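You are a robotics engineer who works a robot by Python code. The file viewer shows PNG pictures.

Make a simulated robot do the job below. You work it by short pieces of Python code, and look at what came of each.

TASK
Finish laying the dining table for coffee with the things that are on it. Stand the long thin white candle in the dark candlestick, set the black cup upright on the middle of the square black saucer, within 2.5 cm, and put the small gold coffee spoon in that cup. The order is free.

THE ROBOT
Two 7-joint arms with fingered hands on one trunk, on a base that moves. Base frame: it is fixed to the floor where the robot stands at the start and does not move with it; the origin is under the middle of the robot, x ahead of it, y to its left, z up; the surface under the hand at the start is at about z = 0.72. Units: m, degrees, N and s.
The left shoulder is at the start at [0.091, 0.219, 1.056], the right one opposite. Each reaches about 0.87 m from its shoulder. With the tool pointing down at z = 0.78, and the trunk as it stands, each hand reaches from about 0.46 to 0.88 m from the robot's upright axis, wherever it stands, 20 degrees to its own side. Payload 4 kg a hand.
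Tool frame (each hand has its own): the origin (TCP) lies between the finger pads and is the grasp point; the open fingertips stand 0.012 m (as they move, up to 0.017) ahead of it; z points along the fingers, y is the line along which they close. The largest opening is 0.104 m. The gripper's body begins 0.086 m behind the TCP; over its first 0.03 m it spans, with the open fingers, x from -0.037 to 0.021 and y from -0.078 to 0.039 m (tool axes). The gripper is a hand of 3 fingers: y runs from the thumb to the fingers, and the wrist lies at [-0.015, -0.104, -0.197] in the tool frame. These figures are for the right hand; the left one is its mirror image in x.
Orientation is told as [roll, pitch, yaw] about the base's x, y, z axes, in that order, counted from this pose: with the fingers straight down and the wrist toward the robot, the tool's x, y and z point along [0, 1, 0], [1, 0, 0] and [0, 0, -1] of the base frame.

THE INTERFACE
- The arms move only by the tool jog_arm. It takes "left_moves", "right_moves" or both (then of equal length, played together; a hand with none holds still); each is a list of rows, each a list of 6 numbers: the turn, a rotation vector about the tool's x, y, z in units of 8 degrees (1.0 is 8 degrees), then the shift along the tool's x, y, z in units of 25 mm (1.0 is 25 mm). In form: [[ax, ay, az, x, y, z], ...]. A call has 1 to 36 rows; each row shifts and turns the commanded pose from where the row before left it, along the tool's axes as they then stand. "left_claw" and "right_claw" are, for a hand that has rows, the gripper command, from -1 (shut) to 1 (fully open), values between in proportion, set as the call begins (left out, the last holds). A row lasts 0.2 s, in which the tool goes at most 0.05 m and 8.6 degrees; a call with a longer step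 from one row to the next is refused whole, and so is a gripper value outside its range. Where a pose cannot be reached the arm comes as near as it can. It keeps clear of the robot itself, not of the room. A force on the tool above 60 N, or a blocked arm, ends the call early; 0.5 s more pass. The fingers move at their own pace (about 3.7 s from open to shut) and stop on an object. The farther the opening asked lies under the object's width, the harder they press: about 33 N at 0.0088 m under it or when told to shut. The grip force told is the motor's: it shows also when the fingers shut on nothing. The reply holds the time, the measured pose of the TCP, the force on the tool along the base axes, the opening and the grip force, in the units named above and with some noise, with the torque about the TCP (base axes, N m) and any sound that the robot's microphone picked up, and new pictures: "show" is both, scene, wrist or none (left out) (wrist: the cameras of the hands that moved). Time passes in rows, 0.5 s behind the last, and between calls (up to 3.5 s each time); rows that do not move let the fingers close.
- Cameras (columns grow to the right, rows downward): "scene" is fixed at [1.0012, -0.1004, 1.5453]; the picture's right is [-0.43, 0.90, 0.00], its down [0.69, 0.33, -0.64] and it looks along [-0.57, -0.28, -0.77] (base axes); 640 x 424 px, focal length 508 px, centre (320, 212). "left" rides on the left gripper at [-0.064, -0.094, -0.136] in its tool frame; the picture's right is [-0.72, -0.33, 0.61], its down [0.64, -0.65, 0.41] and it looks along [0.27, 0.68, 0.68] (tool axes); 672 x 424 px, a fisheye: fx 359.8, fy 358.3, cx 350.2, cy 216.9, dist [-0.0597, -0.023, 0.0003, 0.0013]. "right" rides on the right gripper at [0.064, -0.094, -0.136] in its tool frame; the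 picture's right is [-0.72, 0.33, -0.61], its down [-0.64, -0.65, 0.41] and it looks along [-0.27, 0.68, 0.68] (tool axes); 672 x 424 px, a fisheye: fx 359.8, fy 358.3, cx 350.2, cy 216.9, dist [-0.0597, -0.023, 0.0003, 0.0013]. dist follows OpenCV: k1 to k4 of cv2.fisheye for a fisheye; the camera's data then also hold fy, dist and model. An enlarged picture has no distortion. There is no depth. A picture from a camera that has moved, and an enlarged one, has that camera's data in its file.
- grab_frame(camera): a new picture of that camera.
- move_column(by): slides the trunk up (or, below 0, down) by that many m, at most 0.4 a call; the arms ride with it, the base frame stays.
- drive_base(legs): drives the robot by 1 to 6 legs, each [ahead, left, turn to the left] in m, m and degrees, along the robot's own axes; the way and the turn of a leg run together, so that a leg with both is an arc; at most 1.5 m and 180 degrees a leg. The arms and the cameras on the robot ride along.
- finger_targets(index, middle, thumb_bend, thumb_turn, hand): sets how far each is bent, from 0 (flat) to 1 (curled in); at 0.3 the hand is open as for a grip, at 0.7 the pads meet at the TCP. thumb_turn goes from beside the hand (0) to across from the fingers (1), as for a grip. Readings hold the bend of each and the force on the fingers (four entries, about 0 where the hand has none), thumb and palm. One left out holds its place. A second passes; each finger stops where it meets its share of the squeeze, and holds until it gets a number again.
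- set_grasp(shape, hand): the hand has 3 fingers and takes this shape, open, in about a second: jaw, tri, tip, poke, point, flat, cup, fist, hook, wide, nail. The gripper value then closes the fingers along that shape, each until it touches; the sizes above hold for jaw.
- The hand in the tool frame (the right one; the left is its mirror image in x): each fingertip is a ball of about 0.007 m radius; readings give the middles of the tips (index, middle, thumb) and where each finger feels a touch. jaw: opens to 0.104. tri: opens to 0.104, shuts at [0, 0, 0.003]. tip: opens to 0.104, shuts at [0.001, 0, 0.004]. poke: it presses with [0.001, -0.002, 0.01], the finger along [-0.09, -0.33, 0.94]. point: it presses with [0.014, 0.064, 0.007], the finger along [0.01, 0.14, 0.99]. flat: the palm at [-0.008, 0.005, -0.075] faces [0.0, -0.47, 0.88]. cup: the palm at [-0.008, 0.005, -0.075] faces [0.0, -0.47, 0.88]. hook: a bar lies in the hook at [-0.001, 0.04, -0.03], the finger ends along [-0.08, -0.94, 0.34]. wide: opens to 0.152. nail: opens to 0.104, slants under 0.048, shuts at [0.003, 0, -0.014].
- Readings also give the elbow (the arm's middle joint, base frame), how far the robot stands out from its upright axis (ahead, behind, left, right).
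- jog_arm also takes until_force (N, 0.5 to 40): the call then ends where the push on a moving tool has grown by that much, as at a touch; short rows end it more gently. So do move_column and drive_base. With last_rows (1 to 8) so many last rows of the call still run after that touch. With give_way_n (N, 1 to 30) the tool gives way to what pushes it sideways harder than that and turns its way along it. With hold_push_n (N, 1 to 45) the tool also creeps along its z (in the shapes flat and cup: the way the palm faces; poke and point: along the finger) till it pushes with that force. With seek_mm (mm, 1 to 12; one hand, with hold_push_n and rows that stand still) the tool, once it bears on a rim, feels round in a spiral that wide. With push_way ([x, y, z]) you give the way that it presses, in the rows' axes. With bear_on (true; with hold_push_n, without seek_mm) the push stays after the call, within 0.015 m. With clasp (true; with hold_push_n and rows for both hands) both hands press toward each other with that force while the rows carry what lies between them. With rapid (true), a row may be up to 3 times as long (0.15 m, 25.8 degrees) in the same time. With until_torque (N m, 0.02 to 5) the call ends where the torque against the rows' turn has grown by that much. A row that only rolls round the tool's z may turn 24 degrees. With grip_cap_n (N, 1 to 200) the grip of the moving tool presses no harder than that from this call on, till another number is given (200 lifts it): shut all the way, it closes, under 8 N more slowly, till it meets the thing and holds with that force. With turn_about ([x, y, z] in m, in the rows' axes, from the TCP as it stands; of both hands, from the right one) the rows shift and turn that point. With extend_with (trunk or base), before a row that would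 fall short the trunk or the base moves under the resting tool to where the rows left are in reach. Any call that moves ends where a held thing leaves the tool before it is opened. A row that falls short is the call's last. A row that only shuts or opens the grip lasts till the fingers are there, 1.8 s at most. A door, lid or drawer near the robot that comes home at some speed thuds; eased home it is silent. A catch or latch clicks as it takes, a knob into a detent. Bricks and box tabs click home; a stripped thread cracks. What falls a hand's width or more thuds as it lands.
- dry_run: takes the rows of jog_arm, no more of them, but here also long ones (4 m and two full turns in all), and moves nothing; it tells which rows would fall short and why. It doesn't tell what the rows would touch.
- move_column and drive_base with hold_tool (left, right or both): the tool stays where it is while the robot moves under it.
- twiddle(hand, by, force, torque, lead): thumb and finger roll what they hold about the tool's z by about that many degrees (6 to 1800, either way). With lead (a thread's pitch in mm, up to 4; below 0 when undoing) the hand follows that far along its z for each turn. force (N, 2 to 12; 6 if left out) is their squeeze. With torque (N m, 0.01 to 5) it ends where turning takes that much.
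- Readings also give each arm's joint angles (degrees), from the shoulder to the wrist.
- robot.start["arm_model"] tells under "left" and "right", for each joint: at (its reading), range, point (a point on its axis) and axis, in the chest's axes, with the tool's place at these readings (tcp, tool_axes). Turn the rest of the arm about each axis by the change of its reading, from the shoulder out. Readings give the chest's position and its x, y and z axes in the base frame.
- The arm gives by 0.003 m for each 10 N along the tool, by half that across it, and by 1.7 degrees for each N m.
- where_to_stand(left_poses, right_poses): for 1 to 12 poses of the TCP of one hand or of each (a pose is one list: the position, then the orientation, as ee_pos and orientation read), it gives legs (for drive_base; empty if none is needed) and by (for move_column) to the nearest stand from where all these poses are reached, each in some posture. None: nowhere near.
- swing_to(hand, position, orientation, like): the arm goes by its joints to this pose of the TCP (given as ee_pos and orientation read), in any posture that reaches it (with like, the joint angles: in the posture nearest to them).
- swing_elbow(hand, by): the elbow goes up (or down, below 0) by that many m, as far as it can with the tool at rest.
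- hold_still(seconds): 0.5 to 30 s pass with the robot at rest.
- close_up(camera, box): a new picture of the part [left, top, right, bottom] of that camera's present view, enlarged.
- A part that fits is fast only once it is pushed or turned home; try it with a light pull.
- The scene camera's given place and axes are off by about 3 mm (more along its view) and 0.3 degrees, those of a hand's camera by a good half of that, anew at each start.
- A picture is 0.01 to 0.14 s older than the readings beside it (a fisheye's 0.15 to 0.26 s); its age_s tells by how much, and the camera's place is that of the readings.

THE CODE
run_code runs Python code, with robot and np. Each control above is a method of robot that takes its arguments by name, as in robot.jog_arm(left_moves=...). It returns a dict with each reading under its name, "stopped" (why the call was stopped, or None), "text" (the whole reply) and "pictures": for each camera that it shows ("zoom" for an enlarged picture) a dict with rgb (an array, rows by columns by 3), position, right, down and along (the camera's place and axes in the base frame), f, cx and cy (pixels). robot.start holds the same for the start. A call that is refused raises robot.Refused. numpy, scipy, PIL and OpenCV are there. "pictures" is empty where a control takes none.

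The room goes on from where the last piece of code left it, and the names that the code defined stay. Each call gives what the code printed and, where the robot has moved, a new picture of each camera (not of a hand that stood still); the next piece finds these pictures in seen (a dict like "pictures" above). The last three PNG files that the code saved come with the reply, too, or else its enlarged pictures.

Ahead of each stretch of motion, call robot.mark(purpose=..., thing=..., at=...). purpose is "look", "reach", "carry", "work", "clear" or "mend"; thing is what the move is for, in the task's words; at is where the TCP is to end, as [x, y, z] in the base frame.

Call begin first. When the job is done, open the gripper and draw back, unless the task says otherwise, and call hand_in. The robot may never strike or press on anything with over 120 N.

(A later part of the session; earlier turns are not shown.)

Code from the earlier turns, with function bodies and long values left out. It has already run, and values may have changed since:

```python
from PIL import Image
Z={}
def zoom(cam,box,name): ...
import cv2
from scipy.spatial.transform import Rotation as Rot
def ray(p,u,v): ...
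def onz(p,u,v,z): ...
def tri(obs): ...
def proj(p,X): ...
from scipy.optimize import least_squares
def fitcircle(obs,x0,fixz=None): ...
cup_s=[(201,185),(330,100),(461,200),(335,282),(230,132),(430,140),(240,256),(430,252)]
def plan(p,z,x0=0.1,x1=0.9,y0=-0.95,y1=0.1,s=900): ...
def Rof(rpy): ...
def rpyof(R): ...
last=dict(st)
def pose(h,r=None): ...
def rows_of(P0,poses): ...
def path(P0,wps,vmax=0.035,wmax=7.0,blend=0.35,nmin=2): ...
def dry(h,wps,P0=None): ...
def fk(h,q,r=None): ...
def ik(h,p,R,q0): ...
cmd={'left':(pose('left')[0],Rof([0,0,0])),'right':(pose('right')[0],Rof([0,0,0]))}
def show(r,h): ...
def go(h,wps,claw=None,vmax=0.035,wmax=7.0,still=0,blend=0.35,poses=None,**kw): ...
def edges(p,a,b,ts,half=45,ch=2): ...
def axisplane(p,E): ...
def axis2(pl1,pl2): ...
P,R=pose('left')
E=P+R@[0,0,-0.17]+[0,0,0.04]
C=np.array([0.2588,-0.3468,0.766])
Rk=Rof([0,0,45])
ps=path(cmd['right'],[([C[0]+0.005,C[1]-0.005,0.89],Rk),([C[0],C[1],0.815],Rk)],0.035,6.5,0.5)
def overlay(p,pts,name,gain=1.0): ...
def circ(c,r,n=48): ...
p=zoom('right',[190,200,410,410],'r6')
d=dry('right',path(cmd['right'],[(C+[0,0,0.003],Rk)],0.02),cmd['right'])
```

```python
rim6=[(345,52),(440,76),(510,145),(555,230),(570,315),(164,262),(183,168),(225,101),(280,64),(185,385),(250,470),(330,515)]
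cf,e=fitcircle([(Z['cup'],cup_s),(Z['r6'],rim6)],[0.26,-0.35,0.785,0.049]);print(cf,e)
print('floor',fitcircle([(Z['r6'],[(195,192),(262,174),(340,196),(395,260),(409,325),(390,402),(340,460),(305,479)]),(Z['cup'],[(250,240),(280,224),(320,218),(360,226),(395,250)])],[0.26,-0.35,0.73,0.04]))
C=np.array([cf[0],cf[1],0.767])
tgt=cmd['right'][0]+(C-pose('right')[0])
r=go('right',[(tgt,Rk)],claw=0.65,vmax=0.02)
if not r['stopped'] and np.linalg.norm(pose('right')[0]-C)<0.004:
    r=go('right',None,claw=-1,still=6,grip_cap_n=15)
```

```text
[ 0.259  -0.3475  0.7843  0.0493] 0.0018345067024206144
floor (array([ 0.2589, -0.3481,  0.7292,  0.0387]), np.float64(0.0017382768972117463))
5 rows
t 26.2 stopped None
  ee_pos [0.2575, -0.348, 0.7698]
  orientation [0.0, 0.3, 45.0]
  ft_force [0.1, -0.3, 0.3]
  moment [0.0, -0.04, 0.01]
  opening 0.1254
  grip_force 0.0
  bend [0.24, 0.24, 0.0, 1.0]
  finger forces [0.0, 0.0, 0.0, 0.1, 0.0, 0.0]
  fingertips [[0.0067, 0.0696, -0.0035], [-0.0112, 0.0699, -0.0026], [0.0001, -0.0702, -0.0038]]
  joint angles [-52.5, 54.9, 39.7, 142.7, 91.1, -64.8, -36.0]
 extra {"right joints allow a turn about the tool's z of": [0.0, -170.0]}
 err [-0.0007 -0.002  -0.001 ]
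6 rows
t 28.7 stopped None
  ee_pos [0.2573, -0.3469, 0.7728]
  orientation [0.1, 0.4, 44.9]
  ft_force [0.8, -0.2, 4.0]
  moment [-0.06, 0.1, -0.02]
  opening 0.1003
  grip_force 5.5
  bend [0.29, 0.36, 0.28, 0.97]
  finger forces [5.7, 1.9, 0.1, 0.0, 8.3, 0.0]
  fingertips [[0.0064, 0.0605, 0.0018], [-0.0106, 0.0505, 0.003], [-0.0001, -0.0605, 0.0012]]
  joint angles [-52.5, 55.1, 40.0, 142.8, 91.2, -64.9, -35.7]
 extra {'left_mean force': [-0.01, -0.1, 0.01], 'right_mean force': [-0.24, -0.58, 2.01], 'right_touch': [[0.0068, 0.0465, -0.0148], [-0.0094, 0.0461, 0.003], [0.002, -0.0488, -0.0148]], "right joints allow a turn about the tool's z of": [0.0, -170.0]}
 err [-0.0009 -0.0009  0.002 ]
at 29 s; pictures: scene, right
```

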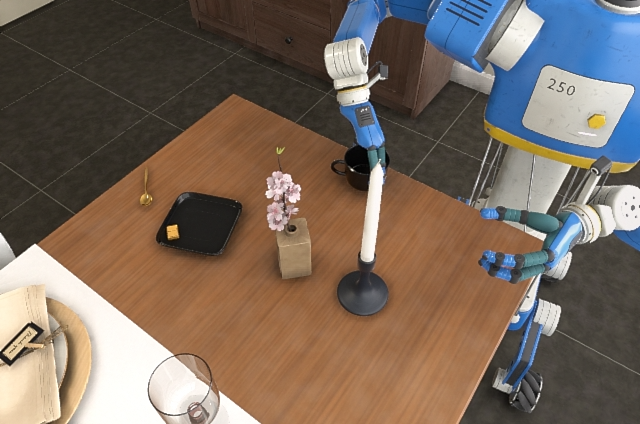

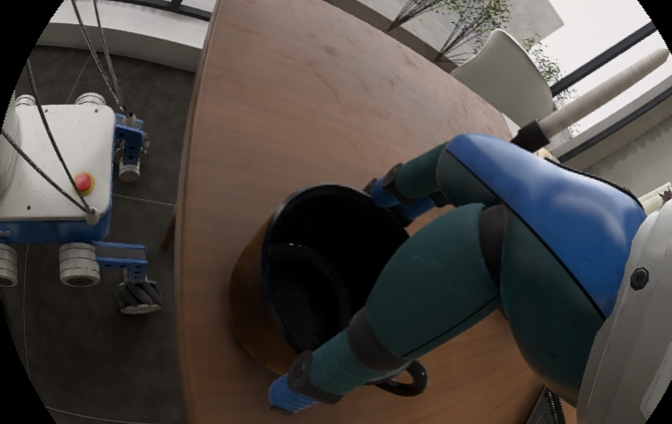

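```python
print(r['text'])
p=zoom('right',[220,150,450,424],'r7')
p=zoom('scene',[320,115,420,200],'s7')
p=zoom('right',[250,320,380,424],'r7b')
```

```text
clock: 28.7
left_ee_pos: [0.4881, -0.0719, 0.9466]
left_orientation: [-89.7, 0.1, 14.8]
left_ft_force: [-0.1, -0.5, 0.6]
left_mean force: [-0.01, -0.1, 0.01]
left_moment: [0.01, -0.02, -0.02]
left_opening: 0.0684
left_grip_force: 0.0
left_shape: jaw
left_bend: [0.44, 0.44, 0.43, 0.99]
left_finger forces: [0.1, 0.0, 0.0, 0.0, 0.0, 0.1]
left_fingertips: [[-0.007, 0.041, 0.0043], [0.0104, 0.0401, 0.004], [-0.0003, -0.0419, 0.0031]]
left_joint angles: [25.6, 31.7, -43.3, 133.7, -7.3, -45.4, 135.7]
left_elbow: [0.2348, 0.3619, 0.7928]
right_ee_pos: [0.2573, -0.3469, 0.7728]
right_orientation: [0.1, 0.4, 44.9]
right_ft_force: [0.8, -0.2, 4.0]
right_mean force: [-0.24, -0.58, 2.01]
right_moment: [-0.06, 0.1, -0.02]
right_opening: 0.1003
right_grip_force: 5.5
right_shape: wide
right_bend: [0.29, 0.36, 0.28, 0.97]
right_finger forces: [5.7, 1.9, 0.1, 0.0, 8.3, 0.0]
right_fingertips: [[0.0064, 0.0605, 0.0018], [-0.0106, 0.0505, 0.003], [-0.0001, -0.0605, 0.0012]]
right_touch: [[0.0068, 0.0465, -0.0148], [-0.0094, 0.0461, 0.003], [0.002, -0.0488, -0.0148]]
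right_joint angles: [-52.5, 55.1, 40.0, 142.8, 91.2, -64.9, -35.7]
right_elbow: [-0.126, -0.4738, 0.9503]
right joints allow a turn about the tool's z of: [0.0, -170.0]
trunk travel left (down, up): [-0.45, 0.49]
robot x, y, heading: [-0.0027, -0.0006, -0.3]
stands out: [0.547, 0.307, 0.438, 0.548]
chest position: [0.0007, -0.001, 1.0344]
chest axes: [[1.0, 0.0, -0.0008], [0.0, 1.0, 0.0008], [0.0008, -0.0008, 1.0]]
r7 {'position': array([ 0.146 , -0.3677,  0.9081]), 'right': array([ 0.7414, -0.2767,  0.6113]), 'down': array([-0.0113, -0.9161, -0.4009]), 'along': array([ 0.6709,  0.2904, -0.6823]), 'f': 726.9, 'cx': 378.4, 'cy': 145.4, 'age_s': 0.238, 'rgb': (672, 672, 3)}
s7 {'position': array([ 1.0012, -0.1004,  1.5453]), 'right': array([-0.4335,  0.9012,  0.    ]), 'down': array([ 0.695 ,  0.3343, -0.6365]), 'along': array([-0.5736, -0.2759, -0.7713]), 'f': 2532.8, 'cx': 70.6, 'cy': 483.9, 'age_s': 0.083, 'rgb': (424, 640, 3)}
r7b {'position': array([ 0.146 , -0.3677,  0.9081]), 'right': array([ 0.7414, -0.2767,  0.6113]), 'down': array([-0.0113, -0.9161, -0.4009]), 'along': array([ 0.6709,  0.2904, -0.6823]), 'f': 1545.9, 'cx': 522.7, 'cy': -437.3, 'age_s': 0.238, 'rgb': (672, 672, 3)}
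at 29 s; pictures: r7.png, s7.png, r7b.png
```

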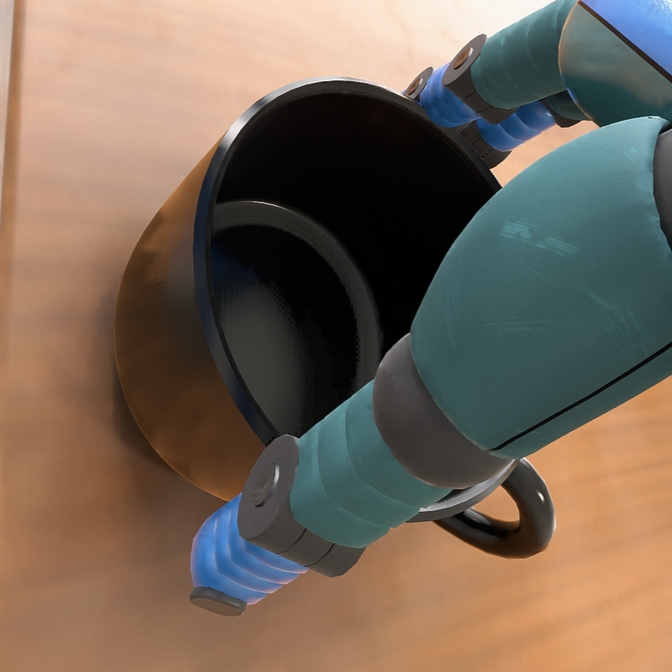

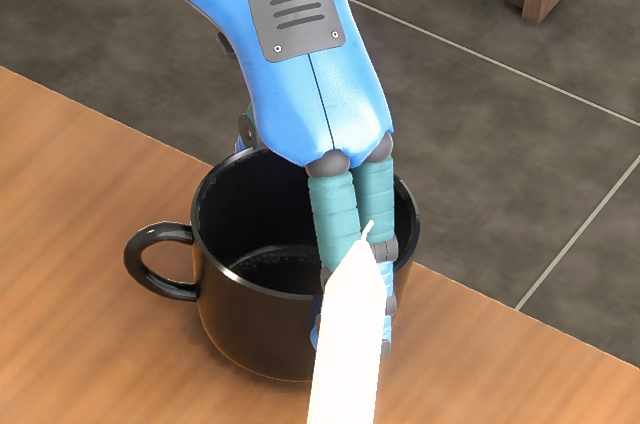

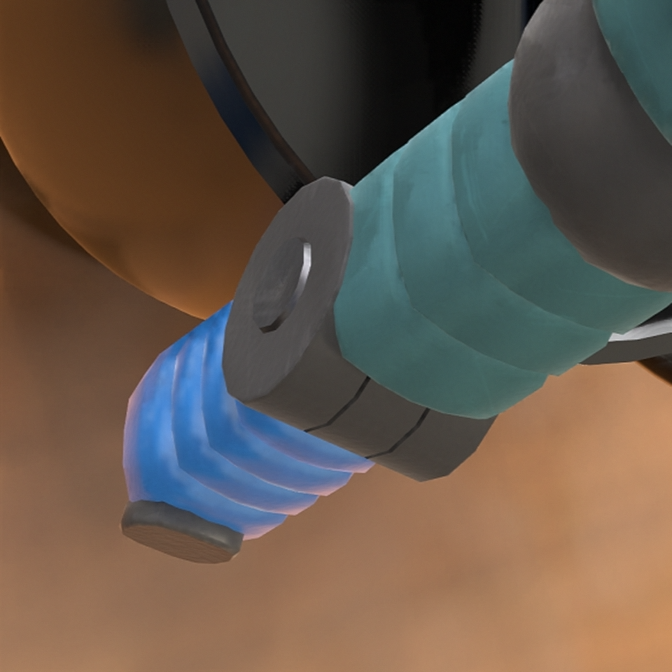

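```python
g=robot.grab_frame(camera='right');print({k:v for k,v in g.items() if k.startswith('right') or k=='clock'})
CT=np.array([0.521,-0.5945])
robot.mark(purpose='carry',thing='black cup',at=[CT[0],CT[1],0.775])
c=cmd['right'][0]
r=go('right',None,poses=[(c+[0,0,d],Rk) for d in (0.001,0.003,0.006,0.010)],still=2,grip_cap_n=20)
p=zoom('right',[220,150,450,424],'r8')
p=zoom('scene',[320,115,420,200],'s8')
```

```text
{}
6 rows
t 30.4 stopped None
  ee_pos [0.2565, -0.3464, 0.7795]
  orientation [0.0, 0.3, 44.9]
  ft_force [0.2, -0.1, 0.7]
  moment [-0.04, 0.03, 0.03]
  opening 0.0955
  grip_force 14.7
  bend [0.33, 0.38, 0.15, 0.97]
  finger forces [10.2, 4.0, 0.1, 0.0, 12.9, 0.0]
  fingertips [[0.0063, 0.0547, 0.0042], [-0.0119, 0.0491, 0.0044], [0.0001, -0.0586, 0.001]]
  joint angles [-52.6, 55.2, 41.8, 143.5, 92.4, -65.7, -35.0]
 extra {'left_mean force': [-0.14, -0.01, 0.04], 'right_mean force': [0.33, -0.05, -0.45], 'right_touch': [[0.0068, 0.0434, -0.0143], [-0.0092, 0.0442, 0.0042], [0.0005, -0.0512, -0.0045]], "right joints allow a turn about the tool's z of": [0.0, -170.0]}
 err [-0.0017 -0.0004 -0.0013]
r8 {'position': array([ 0.1455, -0.3663,  0.915 ]), 'right': array([ 0.7396, -0.278 ,  0.6129]), 'down': array([-0.0103, -0.9152, -0.4028]), 'along': array([ 0.6729,  0.2916, -0.6799]), 'f': 726.9, 'cx': 378.4, 'cy': 145.4, 'age_s': 0.245, 'rgb': (672, 672, 3)}
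s8 {'position': array([ 1.0012, -0.1004,  1.5453]), 'right': array([-0.4335,  0.9012,  0.    ]), 'down': array([ 0.695 ,  0.3343, -0.6365]), 'along': array([-0.5736, -0.2759, -0.7713]), 'f': 2532.8, 'cx': 70.6, 'cy': 483.9, 'age_s': 0.057, 'rgb': (424, 640, 3)}
at 30 s; pictures: scene, right, r8.png, s8.png
```

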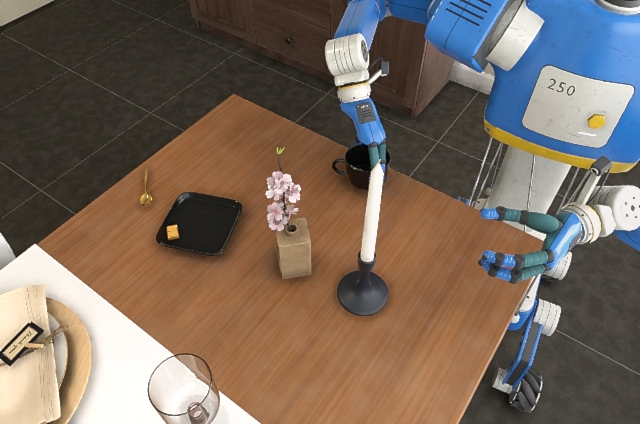

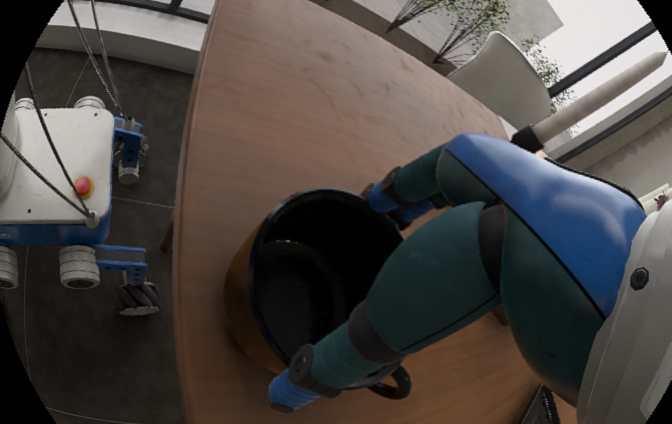

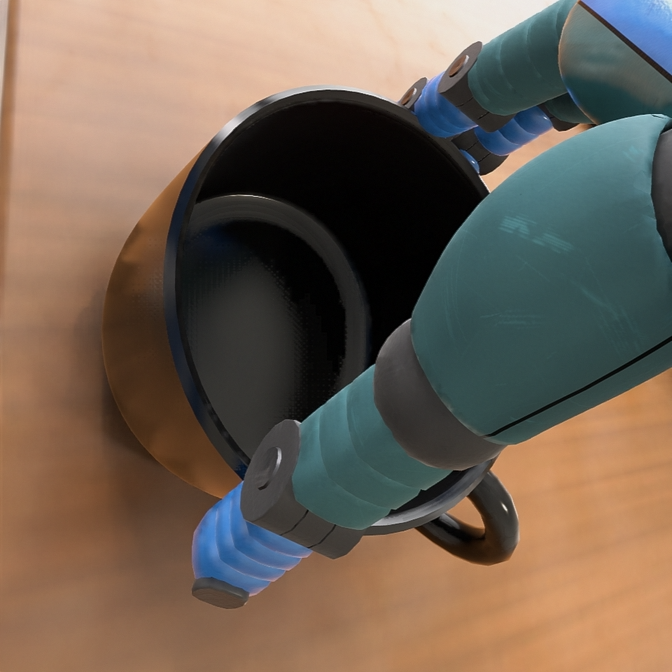

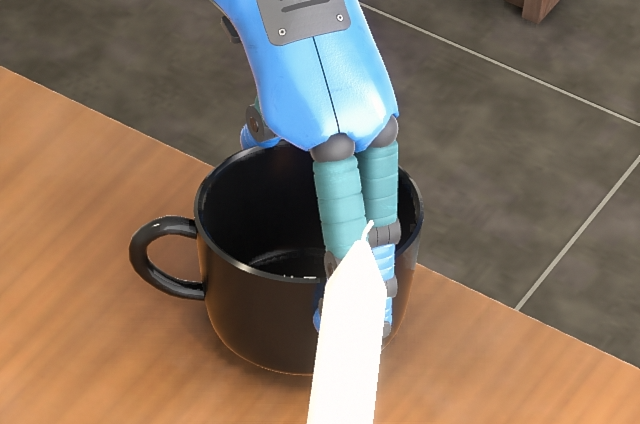

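```python
u=np.array([np.cos(np.radians(45)),np.sin(np.radians(45)),0])
W=np.array([0.259,-0.3475,0.761])+u*0.047
robot.mark(purpose='mend',thing='black cup',at=W.tolist())
c=cmd['right'][0]
r=go('right',None,poses=[(c+[0,0,-d],Rk) for d in (0.002,0.005,0.008)])
c=cmd['right'][0]
r=go('right',None,poses=[(c,Rk)]*3+[(c+[0,0,d]+u*e,Rk) for d,e in ((0.006,0),(0.018,0.002),(0.030,0.006))],claw=0.55)
p=zoom('right',[190,170,440,424],'r9')
overlay(p,circ([0.259,-0.3475,0.7843],0.0493),'r9',1.5)
p=zoom('scene',[320,115,420,200],'s9')
overlay(p,circ([0.259,-0.3475,0.7843],0.0493),'s9',1.2)
```

```text
3 rows
t 31.4 stopped None
  ee_pos [0.2577, -0.3451, 0.7793]
  orientation [-0.3, 0.8, 44.9]
  ft_force [1.2, -0.5, 14.8]
  moment [-0.3, 0.34, 0.01]
  opening 0.0934
  grip_force 19.9
  bend [0.34, 0.38, 0.16, 0.98]
  finger forces [14.3, 6.7, 0.0, 0.0, 23.0, 0.0]
  fingertips [[0.0061, 0.054, 0.0037], [-0.0111, 0.0495, 0.0051], [-0.0014, -0.0595, 0.0023]]
  joint angles [-52.4, 55.7, 41.1, 143.5, 91.5, -65.5, -34.3]
 extra {'right_touch': [[0.007, 0.0437, -0.0143], [-0.0106, 0.0445, 0.0058], [0.0006, -0.0511, -0.0047]], "right joints allow a turn about the tool's z of": [0.0, -170.0]}
 err [-0.0005  0.0009  0.0065]
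6 rows
t 34.7 stopped None
  ee_pos [0.2627, -0.3427, 0.8031]
  orientation [-0.1, 0.2, 44.9]
  ft_force [0.1, 0.0, -0.2]
  moment [-0.03, 0.02, -0.02]
  opening 0.1191
  grip_force 0.1
  bend [0.27, 0.26, 0.06, 0.98]
  finger forces [0.0, 0.1, 0.0, 0.0, 0.0, 0.0]
  fingertips [[0.0061, 0.0665, -0.0004], [-0.0112, 0.0662, -0.0006], [-0.0002, -0.0665, -0.002]]
  joint angles [-66.6, 67.5, 50.9, 143.9, 100.7, -52.4, -34.0]
 extra {"right joints allow a turn about the tool's z of": [0.0, -190.0]}
 err [ 0.0002 -0.001   0.0003]
r9 {'position': array([ 0.1517, -0.3633,  0.9389]), 'right': array([ 0.7386, -0.2783,  0.614 ]), 'down': array([-0.011 , -0.9157, -0.4018]), 'along': array([ 0.6741,  0.29  , -0.6794]), 'f': 747.6, 'cx': 441.2, 'cy': 107.1, 'age_s': 0.228, 'rgb': (672, 672, 3)}
s9 {'position': array([ 1.0012, -0.1004,  1.5453]), 'right': array([-0.4335,  0.9012,  0.    ]), 'down': array([ 0.695 ,  0.3343, -0.6365]), 'along': array([-0.5736, -0.2759, -0.7713]), 'f': 2532.8, 'cx': 70.6, 'cy': 483.9, 'age_s': 0.074, 'rgb': (424, 640, 3)}
at 35 s; pictures: scene, right, r9.png, s9.png
```

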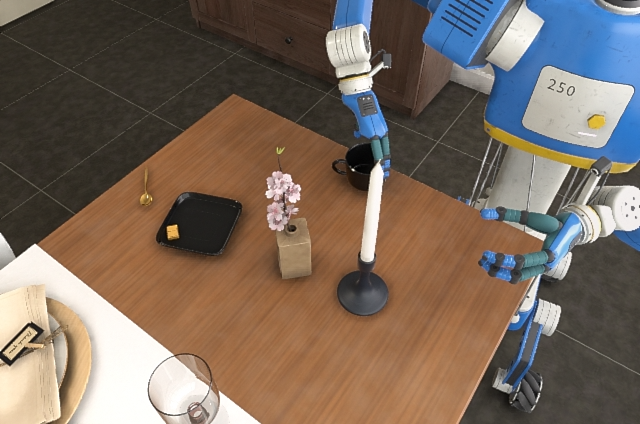

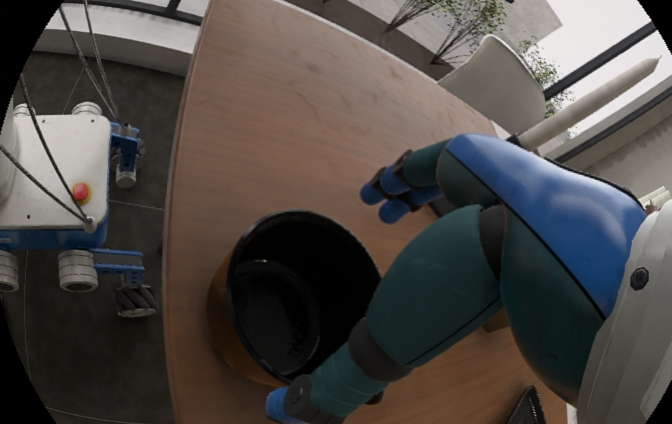

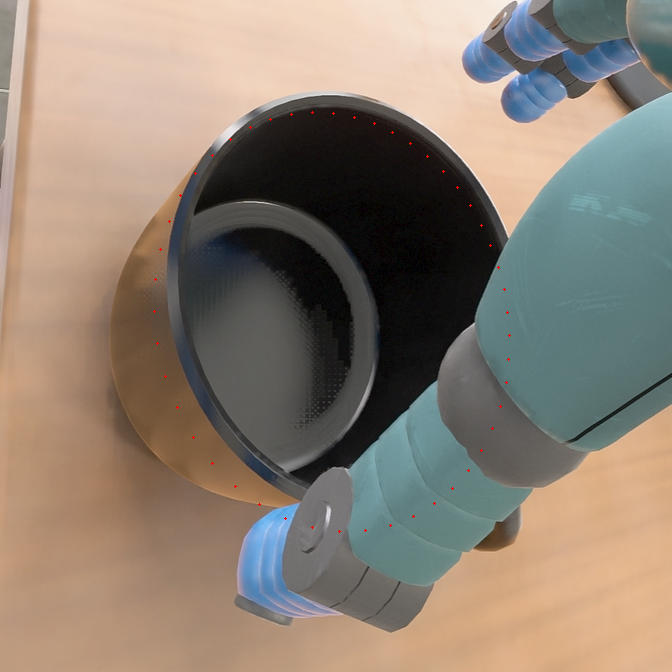

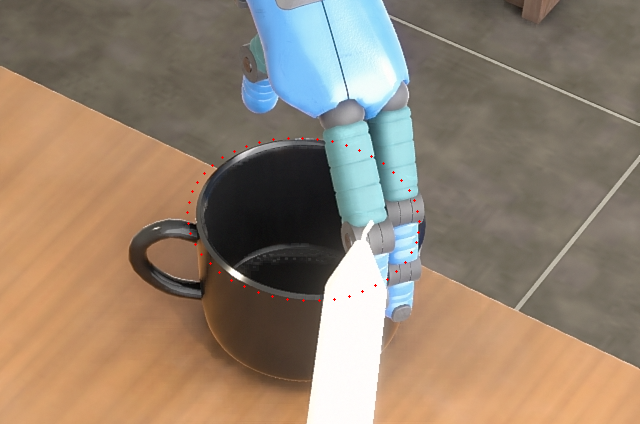

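```python
rim9=[(330,92),(410,110),(470,165),(505,230),(167,270),(182,200),(220,138),(270,101),(185,365),(235,450),(295,494)]
cf,e=fitcircle([(Z['s9'],[(195,215),(215,168),(260,143),(300,139),(215,262),(260,292),(310,301),(425,232)]),(Z['r9'],rim9)],[0.26,-0.35,0.785,0.049]);print(cf,e)
W=np.array([cf[0],cf[1],0.758])+u*0.046
Rw=Rk@Rot.from_euler('x',10,degrees=True).as_matrix()
robot.mark(purpose='mend',thing='black cup',at=W.tolist())
ps=path(cmd['right'],[([W[0],W[1],0.803],Rw),(W,Rw)],0.014,4,0.5)
d=dry('right',ps,cmd['right'])
if 'every row is in reach' in d:
    r=go('right',None,poses=ps,claw=-0.4,until_force=8)
    p=zoom('right',[190,170,440,424],'r10')
```

```text
[ 0.2619 -0.3432  0.7884  0.0497] 0.0013914289422109968
right hand would fall short: row 2 (row 2: joint 1, 4 at its end (1 is at the shoulder); short by 0.009 m and 2.0 degrees; another posture of the arm reaches the last pose; with extend_with the robot looks for a place from which the rows are in reach)
right fingertips at the last pose, as now bent (base frame): [[0.336, -0.261, 0.747], [0.348, -0.273, 0.746], [0.249, -0.356, 0.771]]
at 35 s; pictures: scene
```

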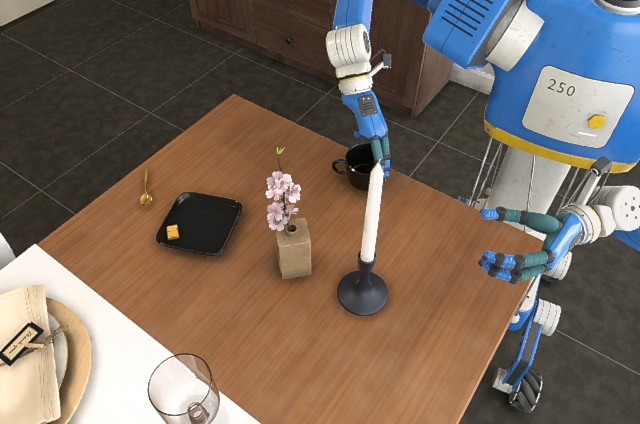

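```python
CC=np.array([0.2619,-0.3432,0.0])
def pinchpose(yaw,tilt,z=0.759,c=CC):
    uu=np.array([np.cos(np.radians(yaw)),np.sin(np.radians(yaw)),0])
    return np.array([c[0],c[1],z])+uu*0.046,Rof([0,0,yaw])@Rot.from_euler('x',tilt,degrees=True).as_matrix()
for yaw,tilt in ((45,10),(50,10),(55,10),(60,10),(65,10)):
    W,Rw=pinchpose(yaw,tilt)
    ps=path(cmd['right'],[([W[0]+0.003,W[1]-0.008,0.803],Rw),(W,Rw)],0.014,5,0.5)
    print(yaw,tilt,len(ps));d=dry('right',ps+[(W+[0,0,0.02],Rw),(W+[0.02,-0.02,0.045],Rw)],cmd['right'])
```

```text
45 10 9
every row is in reach
right fingertips at the last pose, as now bent (base frame): [[0.356, -0.281, 0.793], [0.368, -0.293, 0.792], [0.268, -0.376, 0.817]]
50 10 9
every row is in reach
right fingertips at the last pose, as now bent (base frame): [[0.349, -0.274, 0.793], [0.361, -0.285, 0.792], [0.27, -0.378, 0.817]]
55 10 9
every row is in reach
right fingertips at the last pose, as now bent (base frame): [[0.341, -0.269, 0.793], [0.354, -0.279, 0.792], [0.271, -0.378, 0.817]]
60 10 9
every row is in reach
right fingertips at the last pose, as now bent (base frame): [[0.332, -0.264, 0.793], [0.347, -0.273, 0.792], [0.272, -0.379, 0.817]]
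65 10 10
every row is in reach
right fingertips at the last pose, as now bent (base frame): [[0.323, -0.26, 0.793], [0.339, -0.267, 0.792], [0.274, -0.38, 0.817]]
at 35 s; pictures: scene
```

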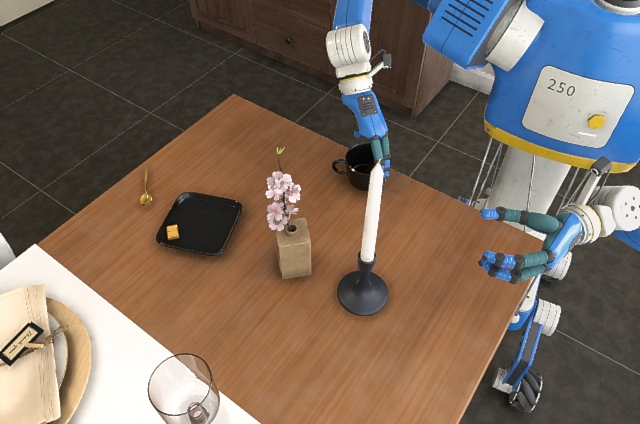

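```python
W,Rw=pinchpose(50,10)
robot.mark(purpose='mend',thing='black cup',at=W.tolist())
ps=path(cmd['right'],[([W[0]+0.003,W[1]-0.008,0.803],Rw),(W,Rw)],0.014,5,0.5)
r=go('right',None,poses=ps,claw=-0.55)
p=zoom('right',[190,170,440,424],'r10')
p=zoom('scene',[320,115,420,200],'s10')
```

```text
9 rows
t 36.9 stopped None
  ee_pos [0.2913, -0.3087, 0.7592]
  orientation [-0.3, 10.1, 50.0]
  ft_force [0.2, 0.3, 0.5]
  moment [-0.01, -0.06, -0.02]
  opening 0.0335
  grip_force 0.1
  bend [0.57, 0.57, 0.57, 1.0]
  finger forces [0.0, 0.1, 0.0, 0.0, 0.0, 0.0]
  fingertips [[0.0056, 0.024, 0.0045], [-0.0108, 0.0239, 0.0037], [0.0006, -0.0235, 0.0027]]
  joint angles [-51.7, 88.3, 30.8, 142.9, 84.9, -48.8, -14.3]
 extra {"right joints allow a turn about the tool's z of": [0.0, -120.0]}
 err [-0.0002 -0.0007  0.0002]
r10 {'position': array([ 0.2   , -0.3196,  0.9079]), 'right': array([ 0.8248, -0.133 ,  0.5496]), 'down': array([ 0.0324, -0.9592, -0.2808]), 'along': array([ 0.5645,  0.2495, -0.7868]), 'f': 747.6, 'cx': 441.2, 'cy': 107.1, 'age_s': 0.242, 'rgb': (672, 672, 3)}
s10 {'position': array([ 1.0012, -0.1004,  1.5453]), 'right': array([-0.4335,  0.9012,  0.    ]), 'down': array([ 0.695 ,  0.3343, -0.6365]), 'along': array([-0.5736, -0.2759, -0.7713]), 'f': 2532.8, 'cx': 70.6, 'cy': 483.9, 'age_s': 0.054, 'rgb': (424, 640, 3)}
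at 37 s; pictures: scene, right, r10.png, s10.png
```

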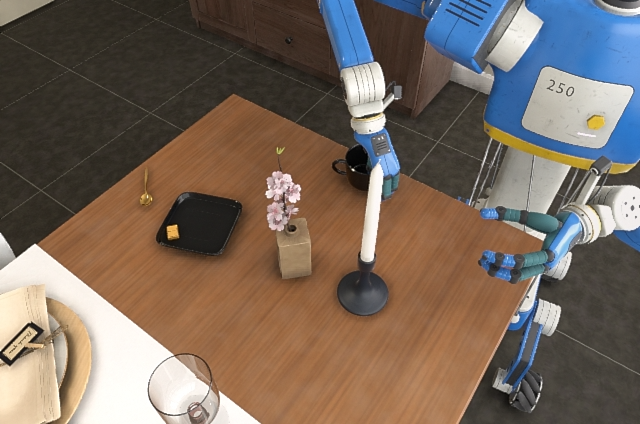

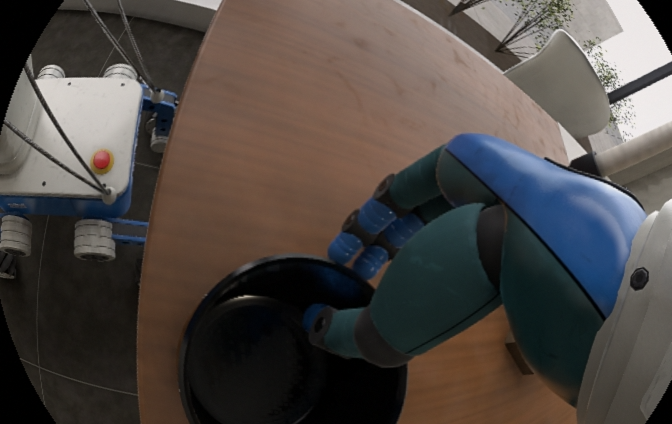

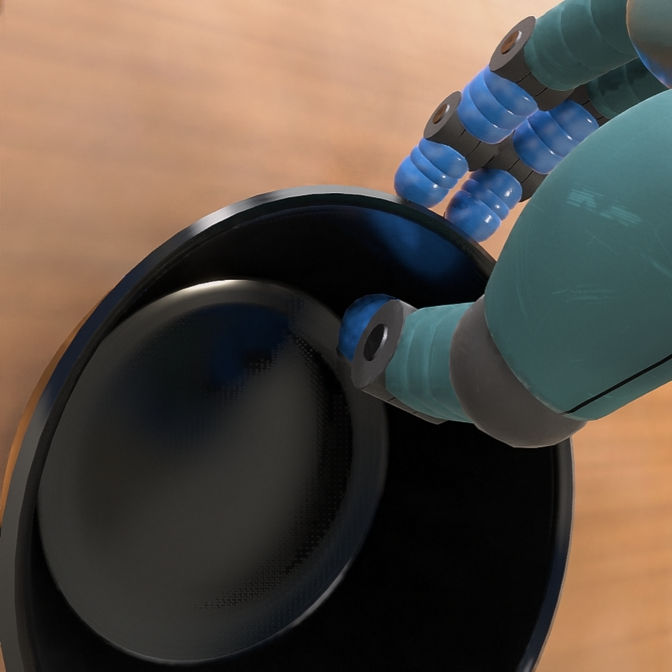

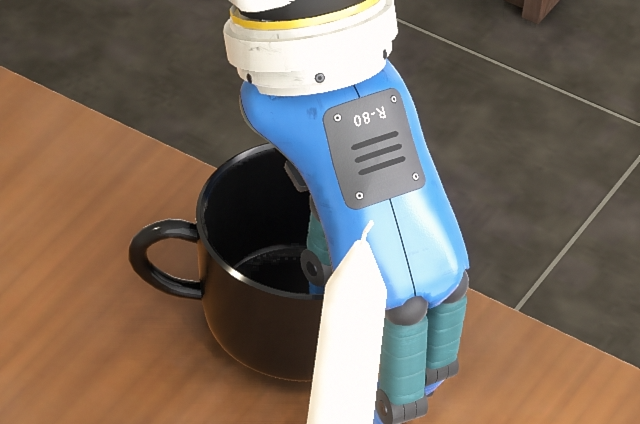

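```python
r=go('right',None,claw=-1,still=6,grip_cap_n=30)
Pw,Rwm=pose('right')
p=zoom('right',[190,170,440,424],'r11')
if r['right_finger forces'][4]>15:
    robot.mark(purpose='carry',thing='black cup',at=pinchpose(0,10,0.764,CT)[0].tolist())
    c=cmd['right'][0]
    r=go('right',None,poses=[(c+d,Rw) for d in ([0,0,0.003],[0,0,0.009],[0.002,-0.003,0.018],[0.006,-0.009,0.027])],still=2)
    p=zoom('right',[190,170,440,424],'r12')
    p=zoom('scene',[310,105,420,200],'s12')
```

```text
6 rows
t 40.3 stopped None
  ee_pos [0.2911, -0.3086, 0.7589]
  orientation [-0.2, 9.9, 49.9]
  ft_force [0.5, 0.4, 0.3]
  moment [0.04, -0.03, 0.02]
  opening 0.0002
  grip_force 30.1
  bend [0.71, 0.72, 0.67, 1.0]
  finger forces [18.6, 7.4, 0.0, 0.0, 26.4, 0.1]
  fingertips [[0.0061, 0.0019, 0.0032], [-0.0117, 0.0011, 0.002], [-0.0003, -0.01, 0.0016]]
  joint angles [-51.8, 88.2, 30.7, 142.9, 84.9, -48.7, -14.4]
 extra {'left_mean force': [-0.03, 0.1, 0.08], 'right_mean force': [-0.08, -0.06, 0.05], 'right_touch': [[0.005, -0.0015, 0.0039], [-0.0107, -0.0033, 0.003], [0.0012, -0.006, 0.0022]], "right joints allow a turn about the tool's z of": [0.0, -120.0]}
 err [-0.0004 -0.0006 -0.0001]
r11 {'position': array([ 0.1991, -0.3204,  0.9068]), 'right': array([ 0.8246, -0.1356,  0.5492]), 'down': array([ 0.0319, -0.9581, -0.2845]), 'along': array([ 0.5647,  0.2521, -0.7858]), 'f': 747.6, 'cx': 441.2, 'cy': 107.1, 'age_s': 0.24, 'rgb': (672, 672, 3)}
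6 rows
t 41.6 stopped None
  ee_pos [0.2973, -0.3169, 0.7866]
  orientation [-0.2, 9.9, 49.9]
  ft_force [0.4, 0.5, -2.0]
  moment [0.09, 0.01, 0.03]
  opening 0.0002
  grip_force 30.3
  bend [0.71, 0.72, 0.67, 1.0]
  finger forces [19.5, 8.0, 0.0, 0.0, 26.2, 0.1]
  fingertips [[0.0061, 0.0019, 0.0032], [-0.011, 0.0016, 0.0025], [-0.0003, -0.01, 0.0016]]
  joint angles [-47.5, 82.8, 34.8, 142.4, 89.8, -57.7, -17.5]
 extra {'left_mean force': [0.22, 0.51, 0.05], 'right_mean force': [-0.21, -0.12, -1.78], 'right_touch': [[0.005, -0.0017, 0.004], [-0.0073, -0.0018, 0.0048], [0.0005, -0.0056, 0.0005]], "right joints allow a turn about the tool's z of": [0.0, -150.0]}
 err [-0.0002  0.0001  0.0006]
r12 {'position': array([ 0.2046, -0.3302,  0.9361]), 'right': array([ 0.824 , -0.1372,  0.5497]), 'down': array([ 0.031 , -0.9579, -0.2855]), 'along': array([ 0.5658,  0.2523, -0.7851]), 'f': 747.6, 'cx': 441.2, 'cy': 107.1, 'age_s': 0.23, 'rgb': (672, 672, 3)}
s12 {'position': array([ 1.0012, -0.1004,  1.5453]), 'right': array([-0.4335,  0.9012,  0.    ]), 'down': array([ 0.695 ,  0.3343, -0.6365]), 'along': array([-0.5736, -0.2759, -0.7713]), 'f': 2266.2, 'cx': 119.2, 'cy': 477.6, 'age_s': 0.108, 'rgb': (424, 640, 3)}
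at 42 s; pictures: scene, right, r11.png, r12.png, s12.png
```

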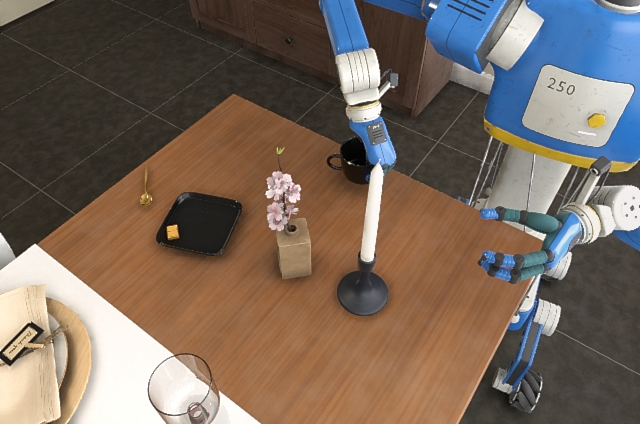

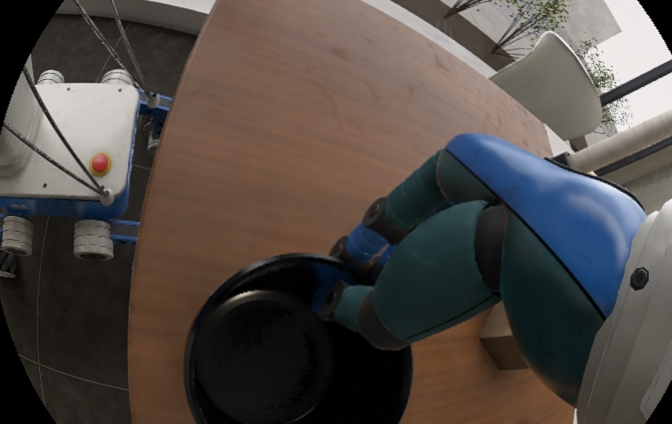

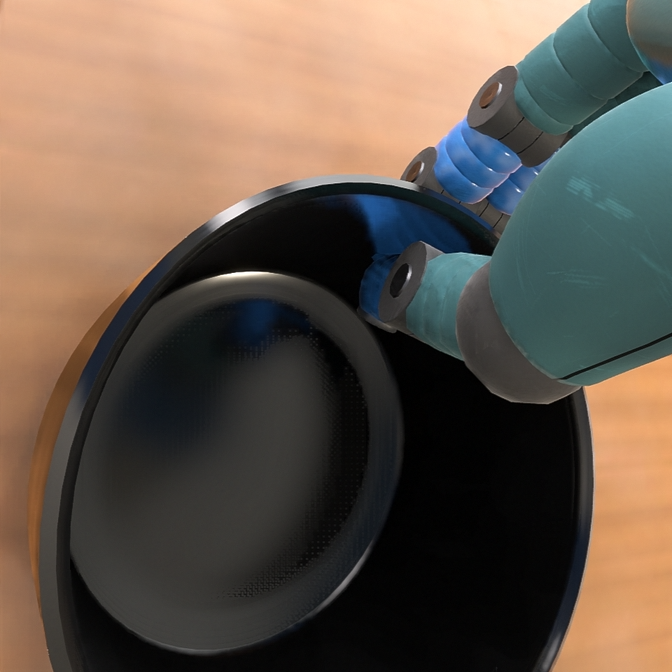

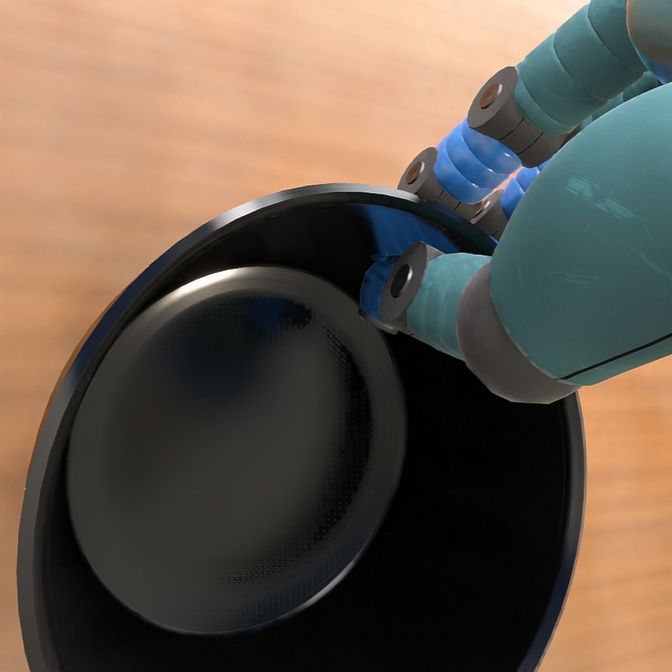

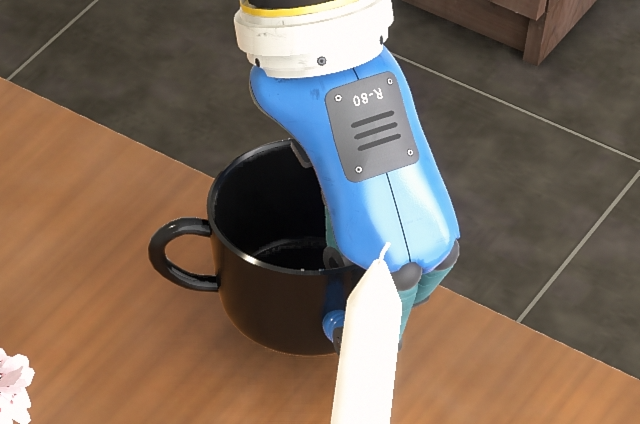

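```python
def cupfit(obs,x0,rr=0.0493,rf=0.0387,dep=0.056,free=False):
    # x: rim centre, tilt about x, tilt about y ; obs: (pic, rim pts, floor pts)
    def res(x):
        n=Rot.from_rotvec([x[3],x[4],0]).apply([0,0,1]);out=[]
        for p,rim,fl in obs:
            for pts,c,rad in ((rim,x[:3],rr),(fl,x[:3]-n*dep,rf)):
                for uv in pts:
                    o,d=ray(p,*uv);X=o+d*((c-o)@n)/(d@n);out.append(np.linalg.norm(X-c)-rad)
        return out
    s=least_squares(res,list(x0)+[0,0],x_scale=[.01,.01,.01,.1,.1]);n=Rot.from_rotvec([s.x[3],s.x[4],0]).apply([0,0,1]);return s.x[:3],n,np.abs(s.fun).max()
a=cupfit([(Z['r11'],[(340,175),(265,190),(200,227),(420,185),(490,228),(140,284),(70,395),(42,510),(40,600),(590,430),(592,520),(575,610)],[(250,272),(190,284),(150,308),(320,284),(385,360),(403,440),(385,520),(340,590),(270,642),(190,654),(120,627),(80,575)])],[0.26,-0.345,0.786]);print('standing',a)
b=cupfit([(Z['r12'],[(340,183),(260,197),(190,233),(415,194),(485,233),(125,290),(55,400),(22,510),(19,610),(582,430),(584,520),(565,605)],[(250,266),(190,280),(150,308),(320,278),(390,350),(407,425),(390,505),(345,575),(270,622),(190,633),(115,598),(75,530),(69,470)])],[0.266,-0.355,0.81]);print('hanging',b)
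P,R=pose('right')
n_t=R.T@b[1];c_t=R.T@(b[0]-b[1]*0.065-P);print('in tool: axis',n_t,'bottom centre',c_t)
def cup_tool(bottom,yaw):
    R0=Rof([0,0,yaw])@Rot.from_euler('x',10,degrees=True).as_matrix();n=R0@n_t
    ax=np.cross(n,[0,0,1]);R1=Rot.from_rotvec(ax/np.linalg.norm(ax)*np.arcsin(np.linalg.norm(ax))).as_matrix()@R0
    return np.array(bottom)-R1@c_t,R1
print(cup_tool([CT[0],CT[1],0.725],15),rpyof(cup_tool([CT[0],CT[1],0.725],15)[1]))
```

```text
standing (array([ 0.2617, -0.3449,  0.7872]), array([0.0123, 0.0036, 0.9999]), np.float64(0.0005218150943065644))
hanging (array([ 0.2656, -0.3558,  0.813 ]), array([-0.0584, -0.0415,  0.9974]), np.float64(0.0006677487622354303))
in tool: axis [ 0.0146 -0.2398 -0.9707] bottom centre [-0.0018 -0.0384  0.0457]
(array([ 0.5673, -0.5808,  0.7602]), array([[-0.2583,  0.937 , -0.2353],
       [ 0.966 ,  0.2542, -0.0483],
       [ 0.0146, -0.2398, -0.9707]])) [ 0.8593 13.8743 15.1778]
at 42 s; pictures: none, as the robot has not moved
```

```python
robot.mark(purpose='carry',thing='black cup',at=cup_tool([CT[0],CT[1],0.725],15)[0].tolist())
wps=[cup_tool([0.33,-0.50,0.775],32),cup_tool([0.50,-0.59,0.772],15),cup_tool([CT[0],CT[1],0.745],15)]
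ps=path(cmd['right'],wps,0.025,5,0.5)
print('vase dist',min(np.hypot(p[0]-0.527,p[1]+0.382) for p,_ in ps))
d=dry('right',ps,cmd['right'])
if 'every row is in reach' in d:
    r=go('right',None,poses=ps)
    p=zoom('right',[190,170,440,424],'r13')
    p=zoom('scene',[120,155,260,265],'s13')
```

```text
vase dist 0.15803299347516178
every row is in reach
right fingertips at the last pose, as now bent (base frame): [[0.567, -0.575, 0.777], [0.571, -0.592, 0.778], [0.557, -0.584, 0.781]]
19 rows
t 47.2 stopped None
  ee_pos [0.5677, -0.5819, 0.7805]
  orientation [0.6, 13.9, 15.2]
  ft_force [-0.1, -0.2, -3.2]
  moment [0.05, -0.11, 0.02]
  opening 0.0002
  grip_force 29.8
  bend [0.71, 0.71, 0.67, 1.0]
  finger forces [19.4, 6.9, 0.1, 0.1, 26.1, 0.1]
  fingertips [[0.0068, 0.0007, 0.0021], [-0.0125, 0.0021, 0.0029], [-0.0003, -0.01, 0.0016]]
  joint angles [33.6, 71.1, -16.9, 60.4, 81.9, -76.5, -28.9]
 extra {'right_touch': [[0.0053, -0.0024, 0.0041], [-0.0102, -0.0013, 0.0027], [0.0008, -0.0058, 0.0016]], "right joints allow a turn about the tool's z of": [140.0, -30.0]}
 err [ 0.0004 -0.0011  0.0003]
r13 {'position': array([ 0.4945, -0.535 ,  0.9345]), 'right': array([ 0.637 , -0.5769,  0.5113]), 'down': array([-0.5375, -0.8079, -0.2419]), 'along': array([ 0.5525, -0.1206, -0.8247]), 'f': 747.6, 'cx': 441.2, 'cy': 107.1, 'age_s': 0.252, 'rgb': (672, 672, 3)}
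s13 {'position': array([ 1.0012, -0.1004,  1.5453]), 'right': array([-0.4335,  0.9012,  0.    ]), 'down': array([ 0.695 ,  0.3343, -0.6365]), 'along': array([-0.5736, -0.2759, -0.7713]), 'f': 1957.2, 'cx': 821.1, 'cy': 219.7, 'age_s': 0.097, 'rgb': (424, 640, 3)}
at 47 s; pictures: scene, right, r13.png, s13.png
```

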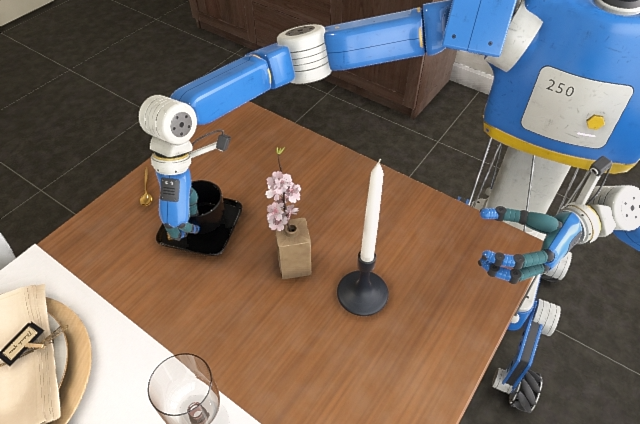

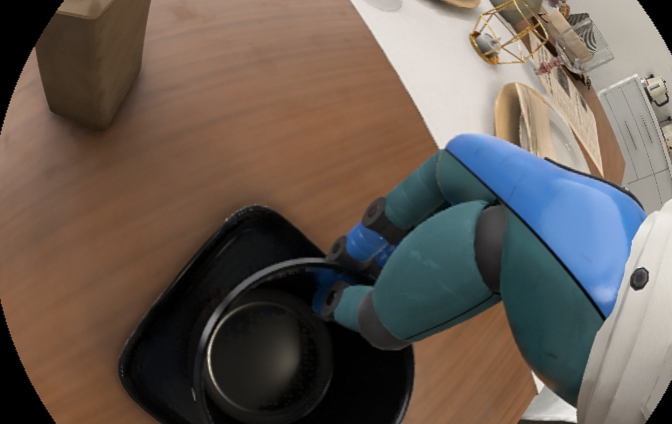

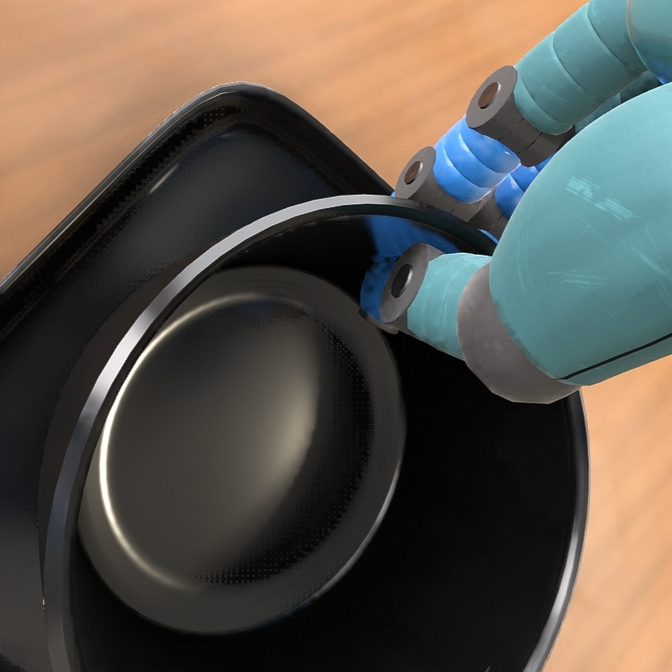

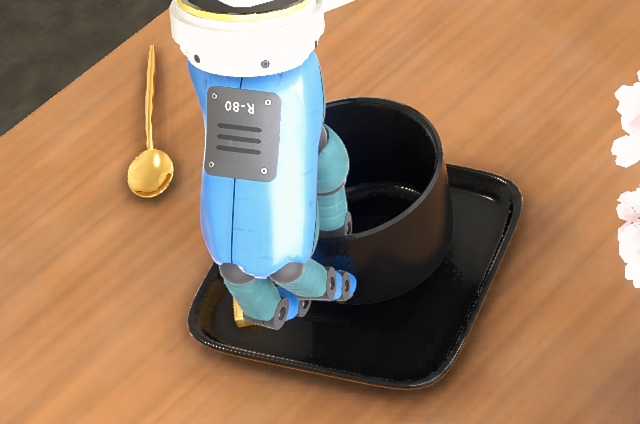

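```python
b=cupfit([(Z['r13'],[(350,195),(280,208),(210,245),(420,203),(485,235),(150,305),(90,395),(50,510),(45,610),(586,430),(590,500),(570,610)],[(250,266),(310,275),(390,350),(406,425),(390,505),(345,575),(270,624),(200,634),(130,608),(90,555)])],[0.52,-0.595,0.81]);print('hanging',b,'bottom',b[0]-b[1]*0.065)
print('scene rim',fitcircle([(Z['s13'],[(365,97),(410,108),(436,132),(444,160),(430,197),(395,222),(355,235)])],[0.52,-0.595,b[0][2],0.049],fixz=b[0][2]))
print('corners by hand cam',onz(seen['right'],252,205,0.735),onz(seen['right'],118,368,0.735))
print('saucer centre',np.mean([onz(Z['saucer'],u_,v_,0.735) for u_,v_ in [(298,143),(516,184),(432,385),(191,335)]],0))
print('choc top corners',[onz(Z['saucer'],u_,v_,0.735) for u_,v_ in [(232,277),(270,270),(274,313),(236,320)]])
```

```text
hanging (array([ 0.5225, -0.5954,  0.8093]), array([ 0.0116, -0.0394,  0.9992]), np.float64(0.0005202621936864008)) bottom [ 0.5218 -0.5928  0.7444]
scene rim (array([ 0.5237, -0.5904,  0.8093,  0.046 ]), np.float64(0.0009284853627332459))
corners by hand cam [ 0.5759 -0.5206  0.735 ] [ 0.4497 -0.5459  0.735 ]
saucer centre [ 0.5275 -0.5985  0.735 ]
choc top corners [array([ 0.5675, -0.6516,  0.735 ]), array([ 0.5551, -0.6364,  0.735 ]), array([ 0.5774, -0.6178,  0.735 ]), array([ 0.5896, -0.6328,  0.735 ])]
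at 47 s; pictures: none, as the robot has not moved
```

```python
c,Rc0=cmd['right'];ax=np.cross(b[1],[0,0,1])
dz=[0.004,0.008,0.012,0.015,0.017,0.019,0.021,0.023,0.025,0.027]
ps=[(c+[0,0,-d],Rot.from_rotvec(ax*min(1,(i+1)/3)).as_matrix()@Rc0) for i,d in enumerate(dz)]
r=go('right',None,poses=ps,until_force=4)
p=zoom('right',[190,170,440,424],'r14')
p=zoom('scene',[120,155,260,265],'s14')
```

```text
10 rows
t 49.5 stopped stopped in row 9 (right hand): the force on the tool changed by as much as was asked; the commanded pose now lies on the row's line, as far along as the tool got
  ee_pos [0.5664, -0.5807, 0.7641]
  orientation [-1.7, 13.9, 14.6]
  ft_force [-0.5, -0.4, -0.2]
  moment [0.03, -0.12, 0.02]
  opening 0.0002
  grip_force 29.4
  bend [0.71, 0.72, 0.67, 1.0]
  finger forces [20.5, 7.3, 0.0, 0.1, 26.9, 0.0]
  fingertips [[0.0068, 0.0007, 0.0021], [-0.0125, 0.0021, 0.0029], [-0.0003, -0.01, 0.0016]]
  joint angles [31.3, 70.7, -17.2, 62.4, 80.0, -73.4, -28.0]
 extra {'right_touch': [[0.0046, -0.0018, 0.0048], [-0.0086, -0.0019, 0.0032], [0.0008, -0.0064, 0.0006]], "right joints allow a turn about the tool's z of": [140.0, -30.0], 'stopped in row 9 (right hand)': "the force on the tool changed by as much as was asked; the commanded pose now lies on the row's line, as far along as the tool got"}
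 err [0. 0. 0.]
r14 {'position': array([ 0.4947, -0.5303,  0.9152]), 'right': array([ 0.6304, -0.5589,  0.5388]), 'down': array([-0.5366, -0.8152, -0.218 ]), 'along': array([ 0.5611, -0.1516, -0.8138]), 'f': 747.6, 'cx': 441.2, 'cy': 107.1, 'age_s': 0.253, 'rgb': (672, 672, 3)}
s14 {'position': array([ 1.0012, -0.1004,  1.5453]), 'right': array([-0.4335,  0.9012,  0.    ]), 'down': array([ 0.695 ,  0.3343, -0.6365]), 'along': array([-0.5736, -0.2759, -0.7713]), 'f': 1957.2, 'cx': 821.1, 'cy': 219.7, 'age_s': 0.065, 'rgb': (424, 640, 3)}
at 50 s; pictures: scene, right, r14.png, s14.png
```

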